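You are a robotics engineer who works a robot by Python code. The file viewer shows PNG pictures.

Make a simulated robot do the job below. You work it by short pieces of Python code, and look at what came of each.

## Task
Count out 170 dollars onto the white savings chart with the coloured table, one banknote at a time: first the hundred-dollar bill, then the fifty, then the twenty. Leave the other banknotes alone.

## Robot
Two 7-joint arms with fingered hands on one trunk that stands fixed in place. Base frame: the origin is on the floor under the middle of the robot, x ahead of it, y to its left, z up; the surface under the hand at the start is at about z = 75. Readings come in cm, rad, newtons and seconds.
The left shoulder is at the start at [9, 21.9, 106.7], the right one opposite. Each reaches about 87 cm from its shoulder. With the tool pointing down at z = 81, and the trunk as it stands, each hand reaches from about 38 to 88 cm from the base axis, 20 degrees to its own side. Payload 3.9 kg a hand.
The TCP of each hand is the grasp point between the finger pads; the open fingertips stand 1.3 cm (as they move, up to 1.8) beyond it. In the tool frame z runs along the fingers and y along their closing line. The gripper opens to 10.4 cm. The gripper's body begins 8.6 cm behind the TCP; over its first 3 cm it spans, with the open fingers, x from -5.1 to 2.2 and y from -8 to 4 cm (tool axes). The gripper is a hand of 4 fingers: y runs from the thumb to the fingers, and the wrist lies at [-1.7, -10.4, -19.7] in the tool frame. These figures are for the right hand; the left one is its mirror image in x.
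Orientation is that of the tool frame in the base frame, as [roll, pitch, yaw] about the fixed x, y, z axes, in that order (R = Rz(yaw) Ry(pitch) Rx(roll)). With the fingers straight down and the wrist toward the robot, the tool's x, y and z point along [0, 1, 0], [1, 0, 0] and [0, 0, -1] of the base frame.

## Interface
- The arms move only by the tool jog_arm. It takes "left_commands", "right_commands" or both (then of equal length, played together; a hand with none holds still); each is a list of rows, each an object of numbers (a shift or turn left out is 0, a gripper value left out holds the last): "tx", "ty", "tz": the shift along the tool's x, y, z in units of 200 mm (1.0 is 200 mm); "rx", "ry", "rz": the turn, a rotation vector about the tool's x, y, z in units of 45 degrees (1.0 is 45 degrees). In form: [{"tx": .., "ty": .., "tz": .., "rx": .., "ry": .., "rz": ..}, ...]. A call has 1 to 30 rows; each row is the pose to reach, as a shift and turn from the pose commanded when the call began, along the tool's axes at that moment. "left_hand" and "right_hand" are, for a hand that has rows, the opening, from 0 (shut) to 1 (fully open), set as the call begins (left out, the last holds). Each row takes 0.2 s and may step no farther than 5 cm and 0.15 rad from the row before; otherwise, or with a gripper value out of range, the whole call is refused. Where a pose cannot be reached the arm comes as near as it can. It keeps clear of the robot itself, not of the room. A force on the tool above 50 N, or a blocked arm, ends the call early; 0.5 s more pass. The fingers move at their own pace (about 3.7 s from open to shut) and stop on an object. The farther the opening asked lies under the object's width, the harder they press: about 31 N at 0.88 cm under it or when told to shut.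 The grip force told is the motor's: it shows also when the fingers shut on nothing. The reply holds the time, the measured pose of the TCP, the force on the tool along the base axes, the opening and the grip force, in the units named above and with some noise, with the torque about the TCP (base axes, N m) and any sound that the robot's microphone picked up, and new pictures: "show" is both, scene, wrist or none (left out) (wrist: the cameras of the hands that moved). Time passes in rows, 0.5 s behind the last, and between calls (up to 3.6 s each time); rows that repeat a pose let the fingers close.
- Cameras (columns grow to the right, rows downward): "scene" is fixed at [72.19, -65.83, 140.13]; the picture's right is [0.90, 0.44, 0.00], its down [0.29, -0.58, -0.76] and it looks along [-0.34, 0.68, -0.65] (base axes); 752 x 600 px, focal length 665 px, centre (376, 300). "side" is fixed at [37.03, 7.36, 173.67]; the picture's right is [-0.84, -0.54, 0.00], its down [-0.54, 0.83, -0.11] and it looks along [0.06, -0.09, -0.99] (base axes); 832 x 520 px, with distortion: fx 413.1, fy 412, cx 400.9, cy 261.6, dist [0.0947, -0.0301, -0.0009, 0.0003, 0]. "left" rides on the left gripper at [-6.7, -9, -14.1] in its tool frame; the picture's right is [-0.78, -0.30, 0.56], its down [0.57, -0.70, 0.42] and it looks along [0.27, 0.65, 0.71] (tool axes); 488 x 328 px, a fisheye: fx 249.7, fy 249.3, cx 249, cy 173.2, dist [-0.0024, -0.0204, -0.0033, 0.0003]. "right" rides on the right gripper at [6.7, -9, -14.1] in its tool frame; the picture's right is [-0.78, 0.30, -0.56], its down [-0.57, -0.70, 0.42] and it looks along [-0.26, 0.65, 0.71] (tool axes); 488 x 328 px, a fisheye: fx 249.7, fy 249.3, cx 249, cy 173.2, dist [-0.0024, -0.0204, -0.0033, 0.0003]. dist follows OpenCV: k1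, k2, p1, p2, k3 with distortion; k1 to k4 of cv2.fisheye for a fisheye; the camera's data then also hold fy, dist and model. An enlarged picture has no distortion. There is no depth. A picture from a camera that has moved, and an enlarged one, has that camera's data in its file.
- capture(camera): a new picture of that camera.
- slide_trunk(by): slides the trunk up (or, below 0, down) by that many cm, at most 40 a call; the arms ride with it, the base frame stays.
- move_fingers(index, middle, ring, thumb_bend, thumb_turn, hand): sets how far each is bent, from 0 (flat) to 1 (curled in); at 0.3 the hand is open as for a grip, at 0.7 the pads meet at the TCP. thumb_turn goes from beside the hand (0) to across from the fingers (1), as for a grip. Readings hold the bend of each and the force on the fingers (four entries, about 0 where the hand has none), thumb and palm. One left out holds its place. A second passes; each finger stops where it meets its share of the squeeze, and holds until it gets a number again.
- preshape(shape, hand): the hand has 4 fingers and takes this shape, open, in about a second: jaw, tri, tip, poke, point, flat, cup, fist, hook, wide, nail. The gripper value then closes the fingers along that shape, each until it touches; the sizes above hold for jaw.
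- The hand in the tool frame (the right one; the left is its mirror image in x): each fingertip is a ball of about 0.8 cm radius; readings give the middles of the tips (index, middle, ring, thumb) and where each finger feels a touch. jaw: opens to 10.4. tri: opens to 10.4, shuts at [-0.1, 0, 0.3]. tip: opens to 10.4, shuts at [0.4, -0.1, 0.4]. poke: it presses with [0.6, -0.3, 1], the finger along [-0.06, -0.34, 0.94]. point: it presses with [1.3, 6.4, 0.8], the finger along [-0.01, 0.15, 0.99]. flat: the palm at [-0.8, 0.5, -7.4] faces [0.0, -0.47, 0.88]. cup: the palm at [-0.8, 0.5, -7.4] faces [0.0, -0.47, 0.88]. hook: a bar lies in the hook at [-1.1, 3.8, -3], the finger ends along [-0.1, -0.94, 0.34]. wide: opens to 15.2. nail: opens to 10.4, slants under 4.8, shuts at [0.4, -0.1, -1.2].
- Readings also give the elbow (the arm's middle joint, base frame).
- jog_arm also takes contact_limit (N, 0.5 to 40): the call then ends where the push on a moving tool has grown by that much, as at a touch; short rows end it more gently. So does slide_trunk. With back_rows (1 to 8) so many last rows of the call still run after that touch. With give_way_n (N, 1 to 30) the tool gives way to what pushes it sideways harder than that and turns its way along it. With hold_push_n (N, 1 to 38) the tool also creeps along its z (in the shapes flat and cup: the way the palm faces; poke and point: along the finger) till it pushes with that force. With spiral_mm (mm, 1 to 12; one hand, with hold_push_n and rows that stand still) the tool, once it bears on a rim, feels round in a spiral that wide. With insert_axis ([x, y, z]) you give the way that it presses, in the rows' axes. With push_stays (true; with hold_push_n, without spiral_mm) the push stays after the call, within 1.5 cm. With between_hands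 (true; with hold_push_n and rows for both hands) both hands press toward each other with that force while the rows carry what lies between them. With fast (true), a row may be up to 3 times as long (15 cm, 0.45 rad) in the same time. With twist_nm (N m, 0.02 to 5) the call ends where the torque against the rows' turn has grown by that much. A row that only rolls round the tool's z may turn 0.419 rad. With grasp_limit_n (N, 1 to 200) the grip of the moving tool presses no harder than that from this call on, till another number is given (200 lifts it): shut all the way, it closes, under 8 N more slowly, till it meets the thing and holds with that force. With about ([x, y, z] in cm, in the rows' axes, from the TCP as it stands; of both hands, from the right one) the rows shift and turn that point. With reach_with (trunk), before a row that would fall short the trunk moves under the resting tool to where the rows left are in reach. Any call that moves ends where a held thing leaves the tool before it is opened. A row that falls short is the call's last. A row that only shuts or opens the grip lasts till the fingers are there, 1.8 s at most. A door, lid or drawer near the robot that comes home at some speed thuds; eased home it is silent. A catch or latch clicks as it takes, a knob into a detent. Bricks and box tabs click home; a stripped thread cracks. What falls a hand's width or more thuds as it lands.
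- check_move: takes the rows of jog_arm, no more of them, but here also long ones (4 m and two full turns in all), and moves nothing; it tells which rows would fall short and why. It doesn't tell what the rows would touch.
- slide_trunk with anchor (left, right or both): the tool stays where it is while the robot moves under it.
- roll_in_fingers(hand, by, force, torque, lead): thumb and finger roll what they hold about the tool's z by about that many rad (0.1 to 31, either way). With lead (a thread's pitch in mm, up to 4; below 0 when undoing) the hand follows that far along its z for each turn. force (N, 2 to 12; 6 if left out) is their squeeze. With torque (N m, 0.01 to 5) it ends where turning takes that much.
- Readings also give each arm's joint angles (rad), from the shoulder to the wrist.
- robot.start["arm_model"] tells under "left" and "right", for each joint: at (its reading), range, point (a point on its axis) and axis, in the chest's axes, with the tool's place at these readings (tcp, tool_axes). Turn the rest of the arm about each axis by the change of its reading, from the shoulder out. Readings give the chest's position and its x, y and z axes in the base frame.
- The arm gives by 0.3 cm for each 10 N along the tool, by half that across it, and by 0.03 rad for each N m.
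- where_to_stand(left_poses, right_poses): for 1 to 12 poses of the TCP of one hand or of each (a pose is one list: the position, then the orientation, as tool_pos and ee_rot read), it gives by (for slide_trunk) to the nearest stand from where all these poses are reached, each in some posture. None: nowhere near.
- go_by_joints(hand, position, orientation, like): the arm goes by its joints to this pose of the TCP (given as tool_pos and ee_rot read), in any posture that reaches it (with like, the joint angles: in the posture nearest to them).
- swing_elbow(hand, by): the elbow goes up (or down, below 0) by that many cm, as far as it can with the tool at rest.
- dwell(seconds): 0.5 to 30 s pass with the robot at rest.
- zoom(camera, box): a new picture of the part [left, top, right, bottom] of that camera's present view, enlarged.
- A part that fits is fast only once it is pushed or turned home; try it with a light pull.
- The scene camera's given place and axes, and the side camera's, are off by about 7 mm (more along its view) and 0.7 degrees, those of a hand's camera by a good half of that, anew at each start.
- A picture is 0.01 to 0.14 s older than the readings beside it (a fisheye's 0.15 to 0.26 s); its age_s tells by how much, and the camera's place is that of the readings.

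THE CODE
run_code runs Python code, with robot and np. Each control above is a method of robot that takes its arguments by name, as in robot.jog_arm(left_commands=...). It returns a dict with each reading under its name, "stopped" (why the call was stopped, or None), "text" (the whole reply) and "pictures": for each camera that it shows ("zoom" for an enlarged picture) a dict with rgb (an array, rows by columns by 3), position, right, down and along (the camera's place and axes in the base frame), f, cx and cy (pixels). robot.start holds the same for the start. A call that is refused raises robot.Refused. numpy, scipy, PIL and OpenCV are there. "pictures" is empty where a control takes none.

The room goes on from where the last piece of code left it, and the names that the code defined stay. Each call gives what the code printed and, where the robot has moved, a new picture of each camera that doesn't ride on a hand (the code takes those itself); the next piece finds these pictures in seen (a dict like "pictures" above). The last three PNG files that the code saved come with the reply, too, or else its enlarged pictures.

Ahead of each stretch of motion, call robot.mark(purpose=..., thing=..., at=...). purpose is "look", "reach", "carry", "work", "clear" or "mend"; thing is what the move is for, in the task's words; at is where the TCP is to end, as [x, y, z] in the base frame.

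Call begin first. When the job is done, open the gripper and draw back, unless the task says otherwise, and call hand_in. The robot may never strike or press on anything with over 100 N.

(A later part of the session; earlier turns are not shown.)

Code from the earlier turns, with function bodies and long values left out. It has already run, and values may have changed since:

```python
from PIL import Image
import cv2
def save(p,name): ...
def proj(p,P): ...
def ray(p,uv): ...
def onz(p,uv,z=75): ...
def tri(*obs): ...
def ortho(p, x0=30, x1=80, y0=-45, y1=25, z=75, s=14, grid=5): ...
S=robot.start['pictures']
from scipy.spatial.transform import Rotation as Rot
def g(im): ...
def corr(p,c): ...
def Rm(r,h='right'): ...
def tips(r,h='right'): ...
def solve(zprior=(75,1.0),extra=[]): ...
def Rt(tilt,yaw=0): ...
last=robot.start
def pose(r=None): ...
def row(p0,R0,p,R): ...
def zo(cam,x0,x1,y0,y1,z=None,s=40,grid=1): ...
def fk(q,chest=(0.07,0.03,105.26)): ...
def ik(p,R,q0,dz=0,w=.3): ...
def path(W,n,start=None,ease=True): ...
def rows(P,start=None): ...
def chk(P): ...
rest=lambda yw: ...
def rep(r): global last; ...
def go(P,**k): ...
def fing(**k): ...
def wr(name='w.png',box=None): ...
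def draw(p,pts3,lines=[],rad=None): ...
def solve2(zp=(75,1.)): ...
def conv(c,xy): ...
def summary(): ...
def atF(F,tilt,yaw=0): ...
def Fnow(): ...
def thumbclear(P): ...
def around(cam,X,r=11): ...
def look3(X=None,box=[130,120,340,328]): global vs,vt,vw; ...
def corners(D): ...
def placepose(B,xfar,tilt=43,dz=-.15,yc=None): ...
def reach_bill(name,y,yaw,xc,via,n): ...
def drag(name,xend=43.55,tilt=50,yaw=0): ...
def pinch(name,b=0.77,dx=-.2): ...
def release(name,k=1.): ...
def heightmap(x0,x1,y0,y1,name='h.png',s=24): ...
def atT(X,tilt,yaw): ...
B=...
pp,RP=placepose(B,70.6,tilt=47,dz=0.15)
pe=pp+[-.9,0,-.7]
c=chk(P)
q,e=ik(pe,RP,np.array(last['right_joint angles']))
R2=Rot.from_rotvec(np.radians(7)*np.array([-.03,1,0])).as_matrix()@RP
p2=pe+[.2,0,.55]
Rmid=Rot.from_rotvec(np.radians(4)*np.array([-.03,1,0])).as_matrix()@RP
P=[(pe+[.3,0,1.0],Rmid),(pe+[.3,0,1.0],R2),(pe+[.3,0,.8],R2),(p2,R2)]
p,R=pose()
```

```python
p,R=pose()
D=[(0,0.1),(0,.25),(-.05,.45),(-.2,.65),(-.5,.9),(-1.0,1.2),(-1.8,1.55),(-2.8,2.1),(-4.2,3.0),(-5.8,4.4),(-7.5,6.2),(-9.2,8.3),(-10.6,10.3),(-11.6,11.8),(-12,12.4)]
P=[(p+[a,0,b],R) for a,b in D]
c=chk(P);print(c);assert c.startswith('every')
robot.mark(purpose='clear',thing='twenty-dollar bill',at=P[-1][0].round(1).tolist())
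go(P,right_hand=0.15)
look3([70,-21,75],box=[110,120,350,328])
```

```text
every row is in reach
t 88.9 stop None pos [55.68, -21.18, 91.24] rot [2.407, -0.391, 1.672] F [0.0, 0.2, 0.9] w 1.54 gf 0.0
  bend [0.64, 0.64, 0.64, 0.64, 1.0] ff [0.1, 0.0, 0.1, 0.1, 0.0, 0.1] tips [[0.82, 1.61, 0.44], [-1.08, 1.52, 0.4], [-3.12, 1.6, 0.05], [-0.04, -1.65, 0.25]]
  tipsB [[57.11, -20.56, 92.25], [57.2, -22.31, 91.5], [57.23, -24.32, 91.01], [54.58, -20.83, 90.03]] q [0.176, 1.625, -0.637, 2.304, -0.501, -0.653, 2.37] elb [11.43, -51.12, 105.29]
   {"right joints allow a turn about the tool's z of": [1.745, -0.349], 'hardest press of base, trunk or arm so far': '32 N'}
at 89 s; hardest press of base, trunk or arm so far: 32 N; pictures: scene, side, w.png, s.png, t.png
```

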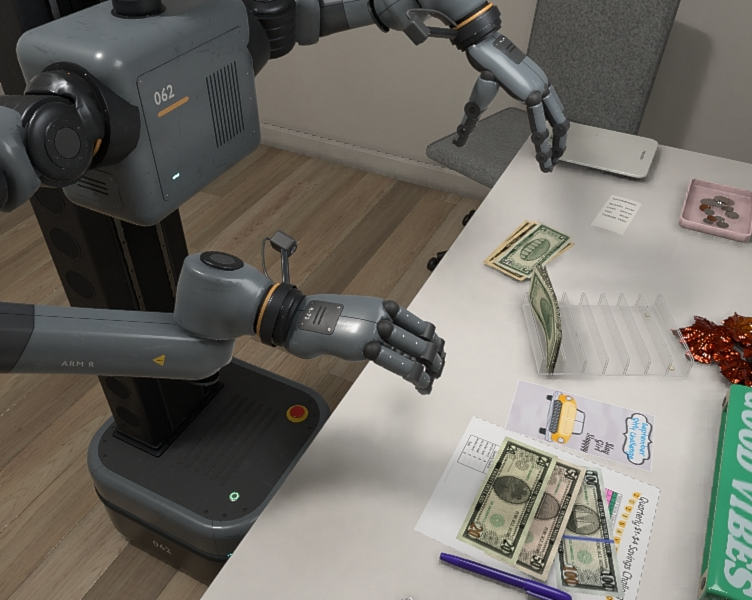

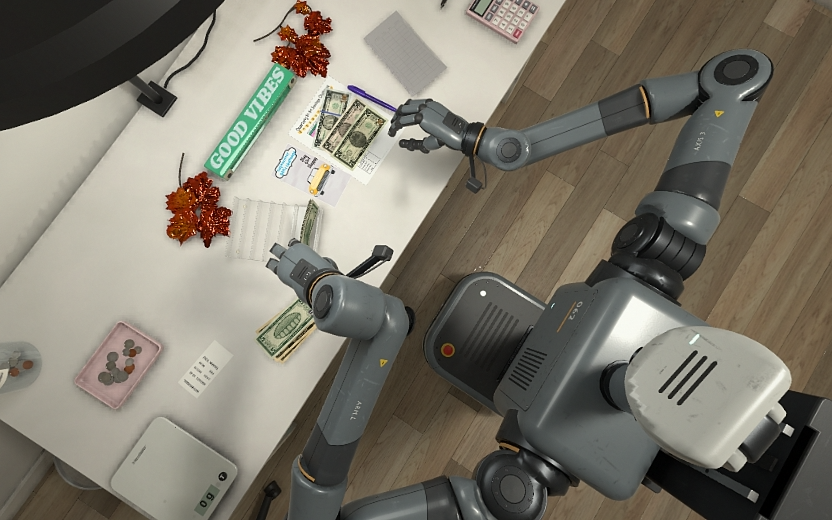

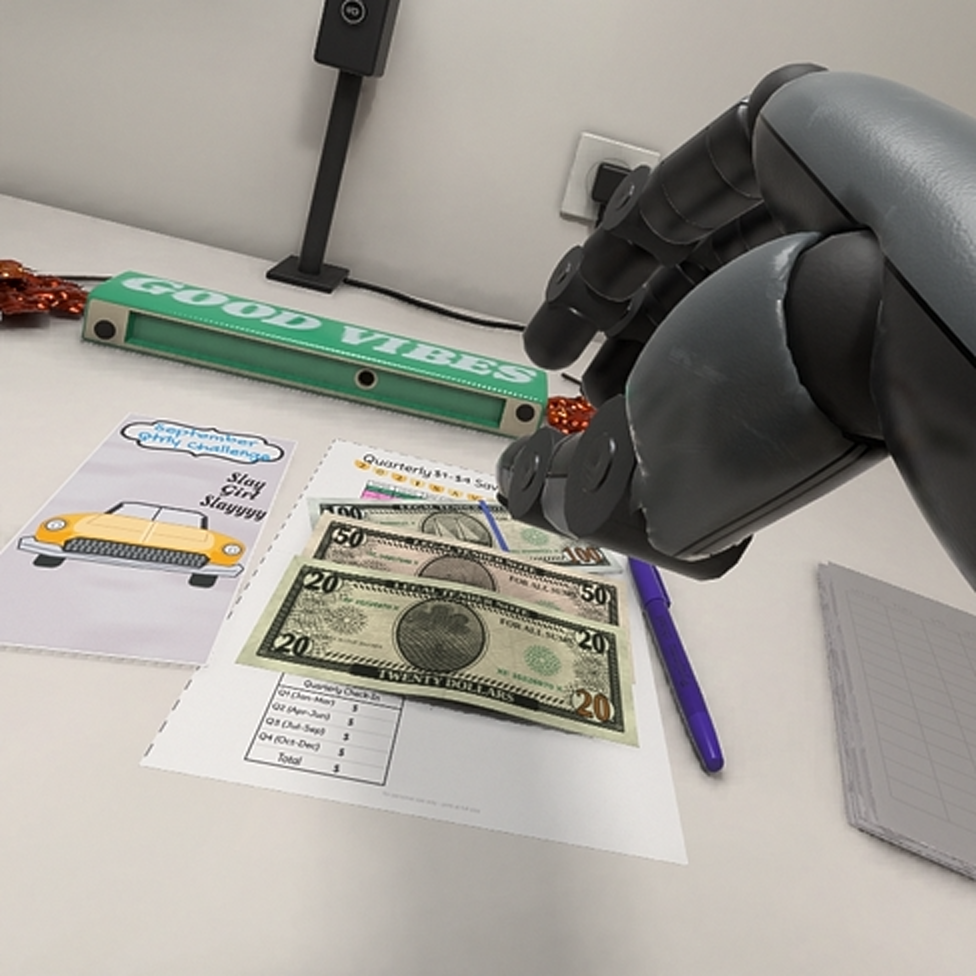

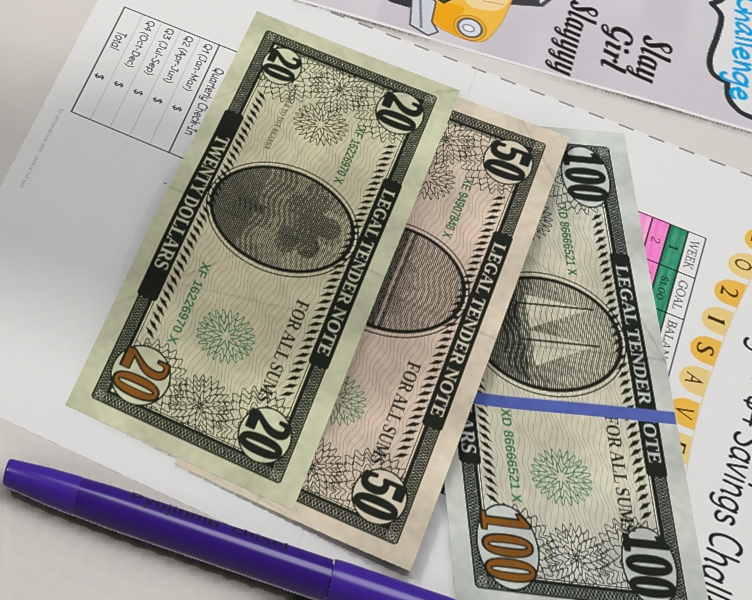

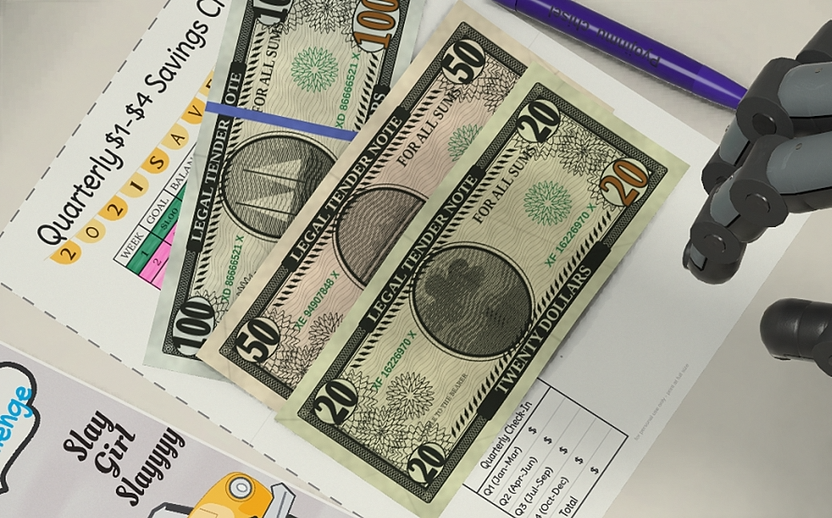

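```python
P=path([((51,-32,97),Rt(15,0))],14)
c=chk(P);print(c);assert c.startswith('every')
robot.mark(purpose='clear',thing='savings chart',at=[51,-32,97])
go(P,right_hand=1.0)
heightmap(62,82,-31,-12)
Image.fromarray(zo('side',56,86,-36,-6,s=26,grid=0)).save('a.png')
now=robot.capture(camera='side')['pictures']['side']['rgb']
d=np.abs(cv2.GaussianBlur(now,(0,0),1).astype(int)-cv2.GaussianBlur(S['side']['rgb'],(0,0),1).astype(int)).max(2)
Image.fromarray(np.clip(d*4,0,255).astype(np.uint8)).save('d.png')
```

```text
every row is in reach
t 92.1 stop None pos [51.1, -32.0, 97.26] rot [2.888, -0.004, 1.577] F [-0.3, -0.4, 0.7] w 9.33 gf 0.1
  bend [0.31, 0.3, 0.3, 0.36, 0.98] ff [0.0, 0.0, 0.0, 0.0, 0.0, 0.0] tips [[1.2, 5.79, 0.32], [-1.09, 6.03, 0.37], [-3.5, 6.05, 0.03], [0.04, -5.99, 0.12]]
  tipsB [[56.78, -30.77, 98.41], [57.04, -33.06, 98.41], [56.99, -35.47, 98.73], [45.33, -31.99, 95.64]] q [0.316, 2.559, -0.559, 2.438, 0.733, -0.192, 1.702] elb [4.63, -39.49, 128.4]
   {"right joints allow a turn about the tool's z of": [2.094, -6.283], 'hardest press of base, trunk or arm so far': '32 N'}
x\y  -12.5 -13.5 -14.5 -15.5 -16.5 -17.5 -18.5 -19.5 -20.5 -21.5 -22.5 -23.5 -24.5 -25.5 -26.5 -27.5 -28.5 -29.5 -30.5
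81.5   2.6  -0.0  -0.0  -0.0  -0.0  -0.0  -0.0  -0.0  -0.0  -0.0  -0.0  -0.0  -0.0  -0.0     .  -0.4  -0.4     .     .
81.0  -0.0  -0.0  -0.0  -0.0  -0.0  -0.0  -0.0  -0.0  -0.0  -0.0  -0.0  -0.0  -0.0  -0.0  -0.4  -0.4  -0.4     .     .
80.5  -0.0  -0.0  -0.0  -0.0  -0.0  -0.0  -0.0  -0.0  -0.0  -0.0  -0.0  -0.0  -0.0  -0.0  -0.0  -0.4  -0.3     .     .
80.0  -0.0  -0.0  -0.0  -0.0  -0.0  -0.0  -0.0  -0.0  -0.0  -0.0  -0.0  -0.0  -0.0  -0.0  -0.0  -0.3  -0.3  -0.2     .
79.5  -0.0     .  -0.0  -0.0  -0.0  -0.0  -0.0  -0.0  -0.0  -0.0  -0.0  -0.0   0.8  -0.0  -0.0  -0.0  -0.2  -0.2     .
79.0  -0.0     .  -0.0  -0.0  -0.0  -0.0  -0.0  -0.0  -0.0   0.1   0.1   0.1   0.1  -0.0  -0.0  -0.0  -0.2  -0.2     .
78.5  -0.0     .  -0.0  -0.0  -0.0   0.1  -0.0   0.1   0.1   0.1   0.1   0.1  -0.0  -0.0  -0.0  -0.0  -0.2  -0.2     .
78.0  -0.0     .  -0.0  -0.0  -0.0   0.1   0.1   0.1   0.1   0.1   0.1  -0.0  -0.0  -0.0  -0.0  -0.0  -0.1  -0.1  -0.0
77.5  -0.0     .  -0.0  -0.0  -0.0   0.1   0.1   0.1   0.2   0.1   0.1   0.1  -0.0  -0.0  -0.0  -0.0  -0.0  -0.0  -0.0
77.0  -0.0  -0.3  -0.0  -0.0  -0.0   0.1   0.1   0.1   0.2   0.1   0.1   0.1  -0.0  -0.0   0.1   0.1   0.1  -0.0   0.1
76.5  -0.0  -0.0  -0.0  -0.0   0.1   0.1   0.1   0.1   0.1   0.1   0.1   0.1  -0.0   0.1   0.1   0.1   0.1     .   0.1
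76.0  -0.0  -0.0  -0.0  -0.0   0.1   0.1   0.1   0.1   0.2   0.1   0.1   0.1  -0.0   0.1   0.1   0.1   0.1   0.6   0.2
75.5  -0.0  -0.0  -0.0  -0.0   0.1   0.1   0.1   0.1   0.2   0.1   0.1  -0.0   0.1   0.1   0.1   0.1   0.1   0.6     .
75.0  -0.0  -0.0  -0.0  -0.0   0.1   0.3   0.1   0.1   0.2   0.2   0.1   0.1   0.1   0.1   0.1   0.1   0.2   0.6     .
74.5  -0.0  -0.0  -0.0   0.1   0.2   0.2   0.1   0.2   0.3   0.4   0.1   0.1   0.3   0.1   0.3   0.1   0.2   0.6  -0.2
74.0  -0.0     .   0.4   0.3   0.2   0.2   0.4   0.3   0.4   0.4   0.3   0.9   0.3   0.2   0.5   0.2   0.5     .   0.8
73.5  -0.0     .   0.3   0.3   0.3   0.5   0.4   0.4   0.5   0.5   0.5   0.4   0.3   0.3   0.2   0.3   0.3   1.0   0.8
73.0  -0.0   0.2   0.2   0.3   0.3   0.4   0.4   0.5   0.5   0.5   0.5   0.4   0.3   0.2   0.2   0.3   0.3   1.0  -0.2
72.5  -0.0   0.2   0.2   0.2   0.2   0.3   0.4   0.3   0.5   0.5   0.5   0.3   0.3   0.2   0.2   0.3   0.3   1.0  -0.2
72.0  -0.0   0.2   0.2   0.2   0.2   0.3   0.3   0.3   0.5   0.5   0.4   0.3   0.2   0.2   0.2   0.2   0.2   1.0  -0.2
71.5  -0.0   0.2   0.2   0.2   0.2   0.2   0.3   0.3   0.4   0.4   0.3   0.3   0.2   0.2   0.2   0.2   0.2   2.1   1.4
71.0  -0.0   0.2   0.2   0.1   0.2   0.2   0.3   0.3   0.4   0.4   0.3   0.3   0.3   0.2   0.2   0.2   0.2   2.2   3.0
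70.5  -0.0   0.2   0.2   0.2   0.2   0.4   0.3   0.3   0.4   1.0   0.5   0.4   0.3   0.2   0.2   0.2   0.2   0.2     .
70.0     .   0.2   0.2   0.2   0.1   0.4   0.4   0.5   0.5   0.5   0.6   0.5   0.3   0.2   0.2   0.2   0.2   0.2     .
69.5   0.8   0.2   0.2   0.2   0.2   0.3   0.4   0.5   0.6   0.6   0.6   0.5   0.4   0.2   0.2   0.2   0.2   0.2     .
69.0   0.8   0.1   0.2   0.2   0.2   0.3   0.4   0.5   0.5   0.6   0.6   0.5   0.4   0.3   0.2   0.2   0.2   0.1   0.6
68.5   0.8   0.1   0.1   0.2   0.2   0.3   0.3   0.5   0.5   0.6   0.6   0.5   0.4   0.3   0.2   0.2   0.2  -0.0   0.6
68.0   0.9   0.9   0.1   0.2   0.2   0.2   0.3   0.4   0.5   0.6   0.6   0.5   0.3   0.2   0.2   0.2   0.2   2.8   0.6
67.5   0.9   1.0   0.1   0.2   0.2   0.2   0.3   0.3   0.5   0.5   0.5   0.5   0.3   0.2   0.2   0.2   0.1   2.9   0.6
67.0   1.0   1.0   0.1   0.1   0.2   0.2   0.3   0.3   0.4   0.5   0.5   0.4   0.3   0.2   0.2   0.2   0.1   3.0   0.6
66.5   1.0   1.0   0.1   0.1   0.2   0.2   0.3   0.3   0.4   0.4   0.5   0.4   0.4   0.2   0.2   0.1   0.1  -0.0   0.6
66.0   1.0   1.1   0.1   0.1   0.2   0.2   0.2   0.2   0.4   0.4   0.4   0.4   0.2   0.2   0.2   0.1   0.1   0.1   0.5
65.5     .   1.1   0.2   0.1   0.2   0.2   0.2   0.2   0.4   0.4   0.4   0.4   0.2   0.2   0.2   0.1   0.1  -0.0   0.3
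65.0     .   1.1   1.2   0.1   0.2   0.2   0.2   0.2   0.4   0.4   0.4   0.4   0.2   0.2   0.2   0.1   0.1  -0.0   0.2
64.5     .   1.2   1.3     .   0.2  -0.0   0.2   0.3   0.4   0.5   0.5   0.4   0.4   0.3   0.1   0.2   0.1     .     .
64.0     .     .   1.3   1.4   0.1  -0.0  -0.0  -0.0   0.2   0.3   0.5   0.2   0.2   0.1   0.2   0.2     .     .     .
63.5     .     .   1.3   1.4     .  -0.0  -0.0  -0.0  -0.0     .     .     .   0.4   0.3     .     .     .     .     .
63.0     .     .   1.4   1.4   1.4  -0.0  -0.0  -0.0  -0.0  -0.0  -0.0  -0.2     .     .     .     .     .     .     .
62.5     .     .   1.4   1.4   1.4  -0.0  -0.0  -0.0  -0.0     .     .     .     .     .     .     .     .     .     .
at 95 s; hardest press of base, trunk or arm so far: 32 N; pictures: scene, side, h.png, a.png, d.png
```

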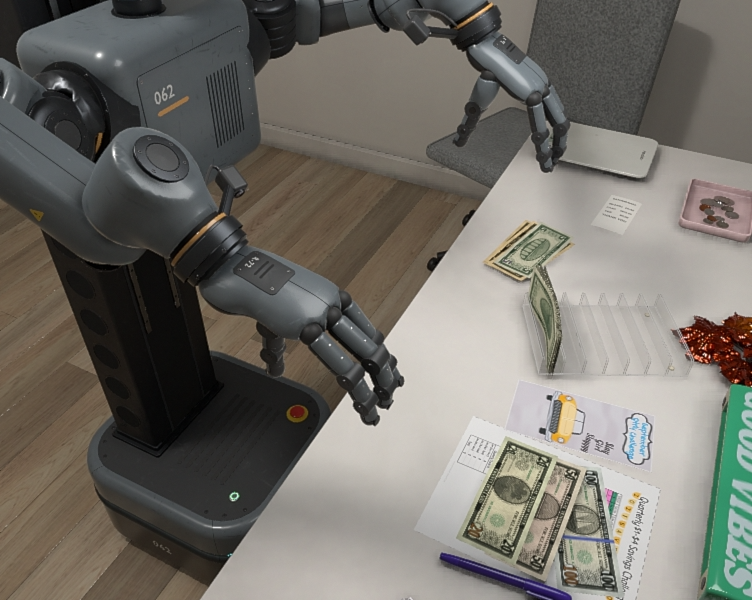

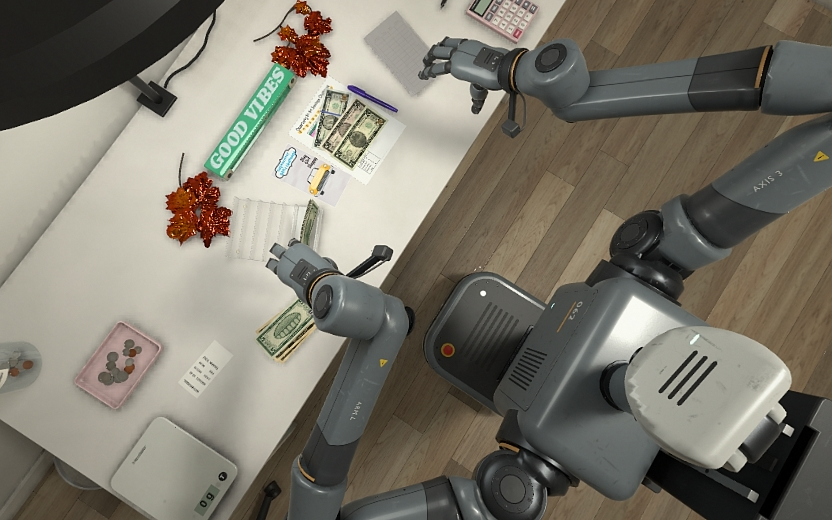

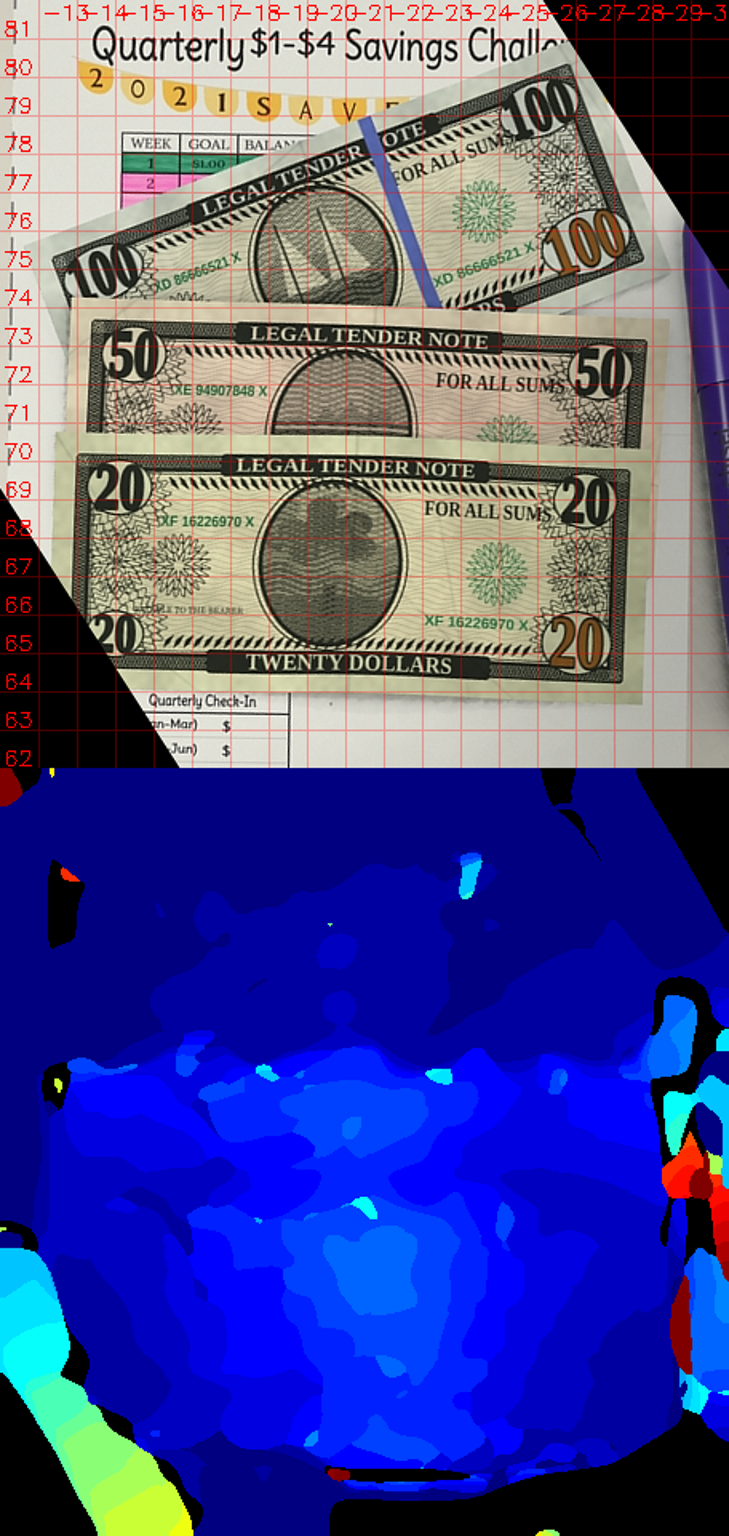

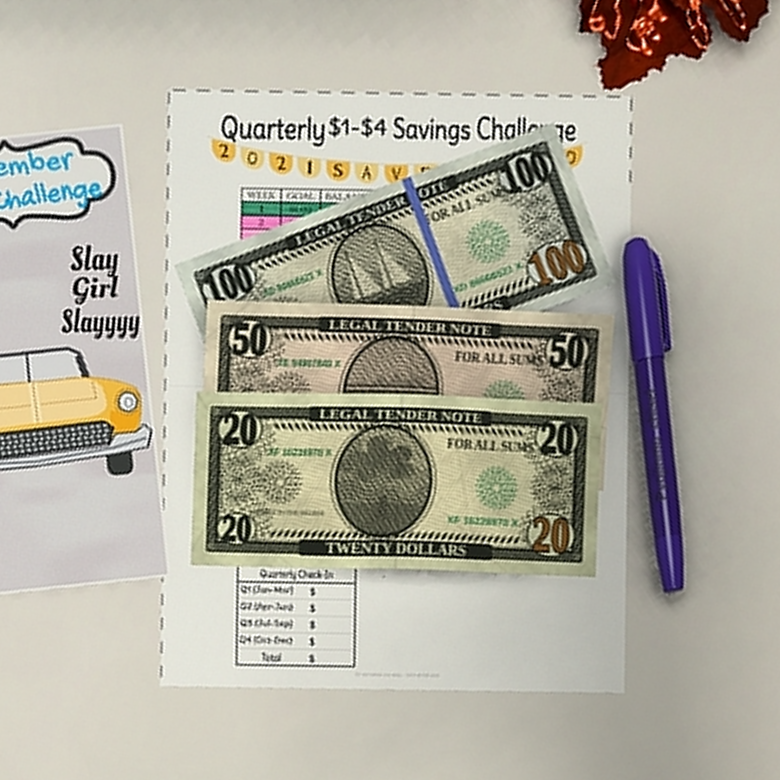

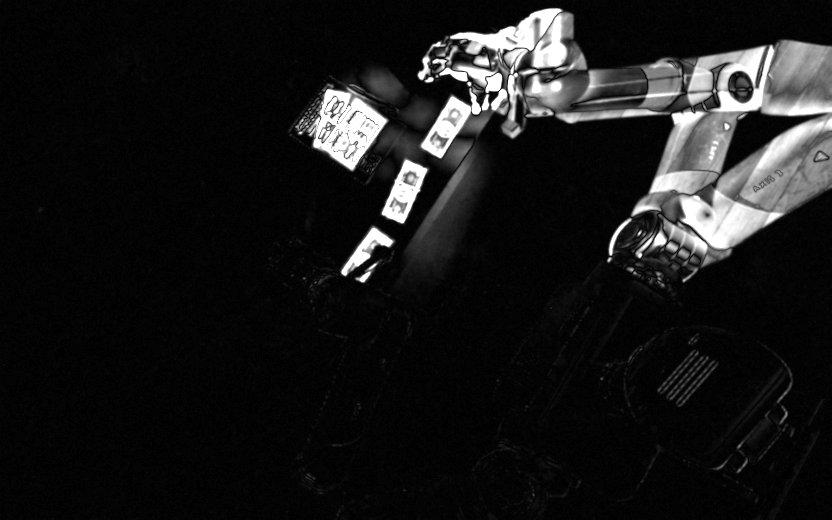

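Request:
hand_in()

```text
Handed in.
```

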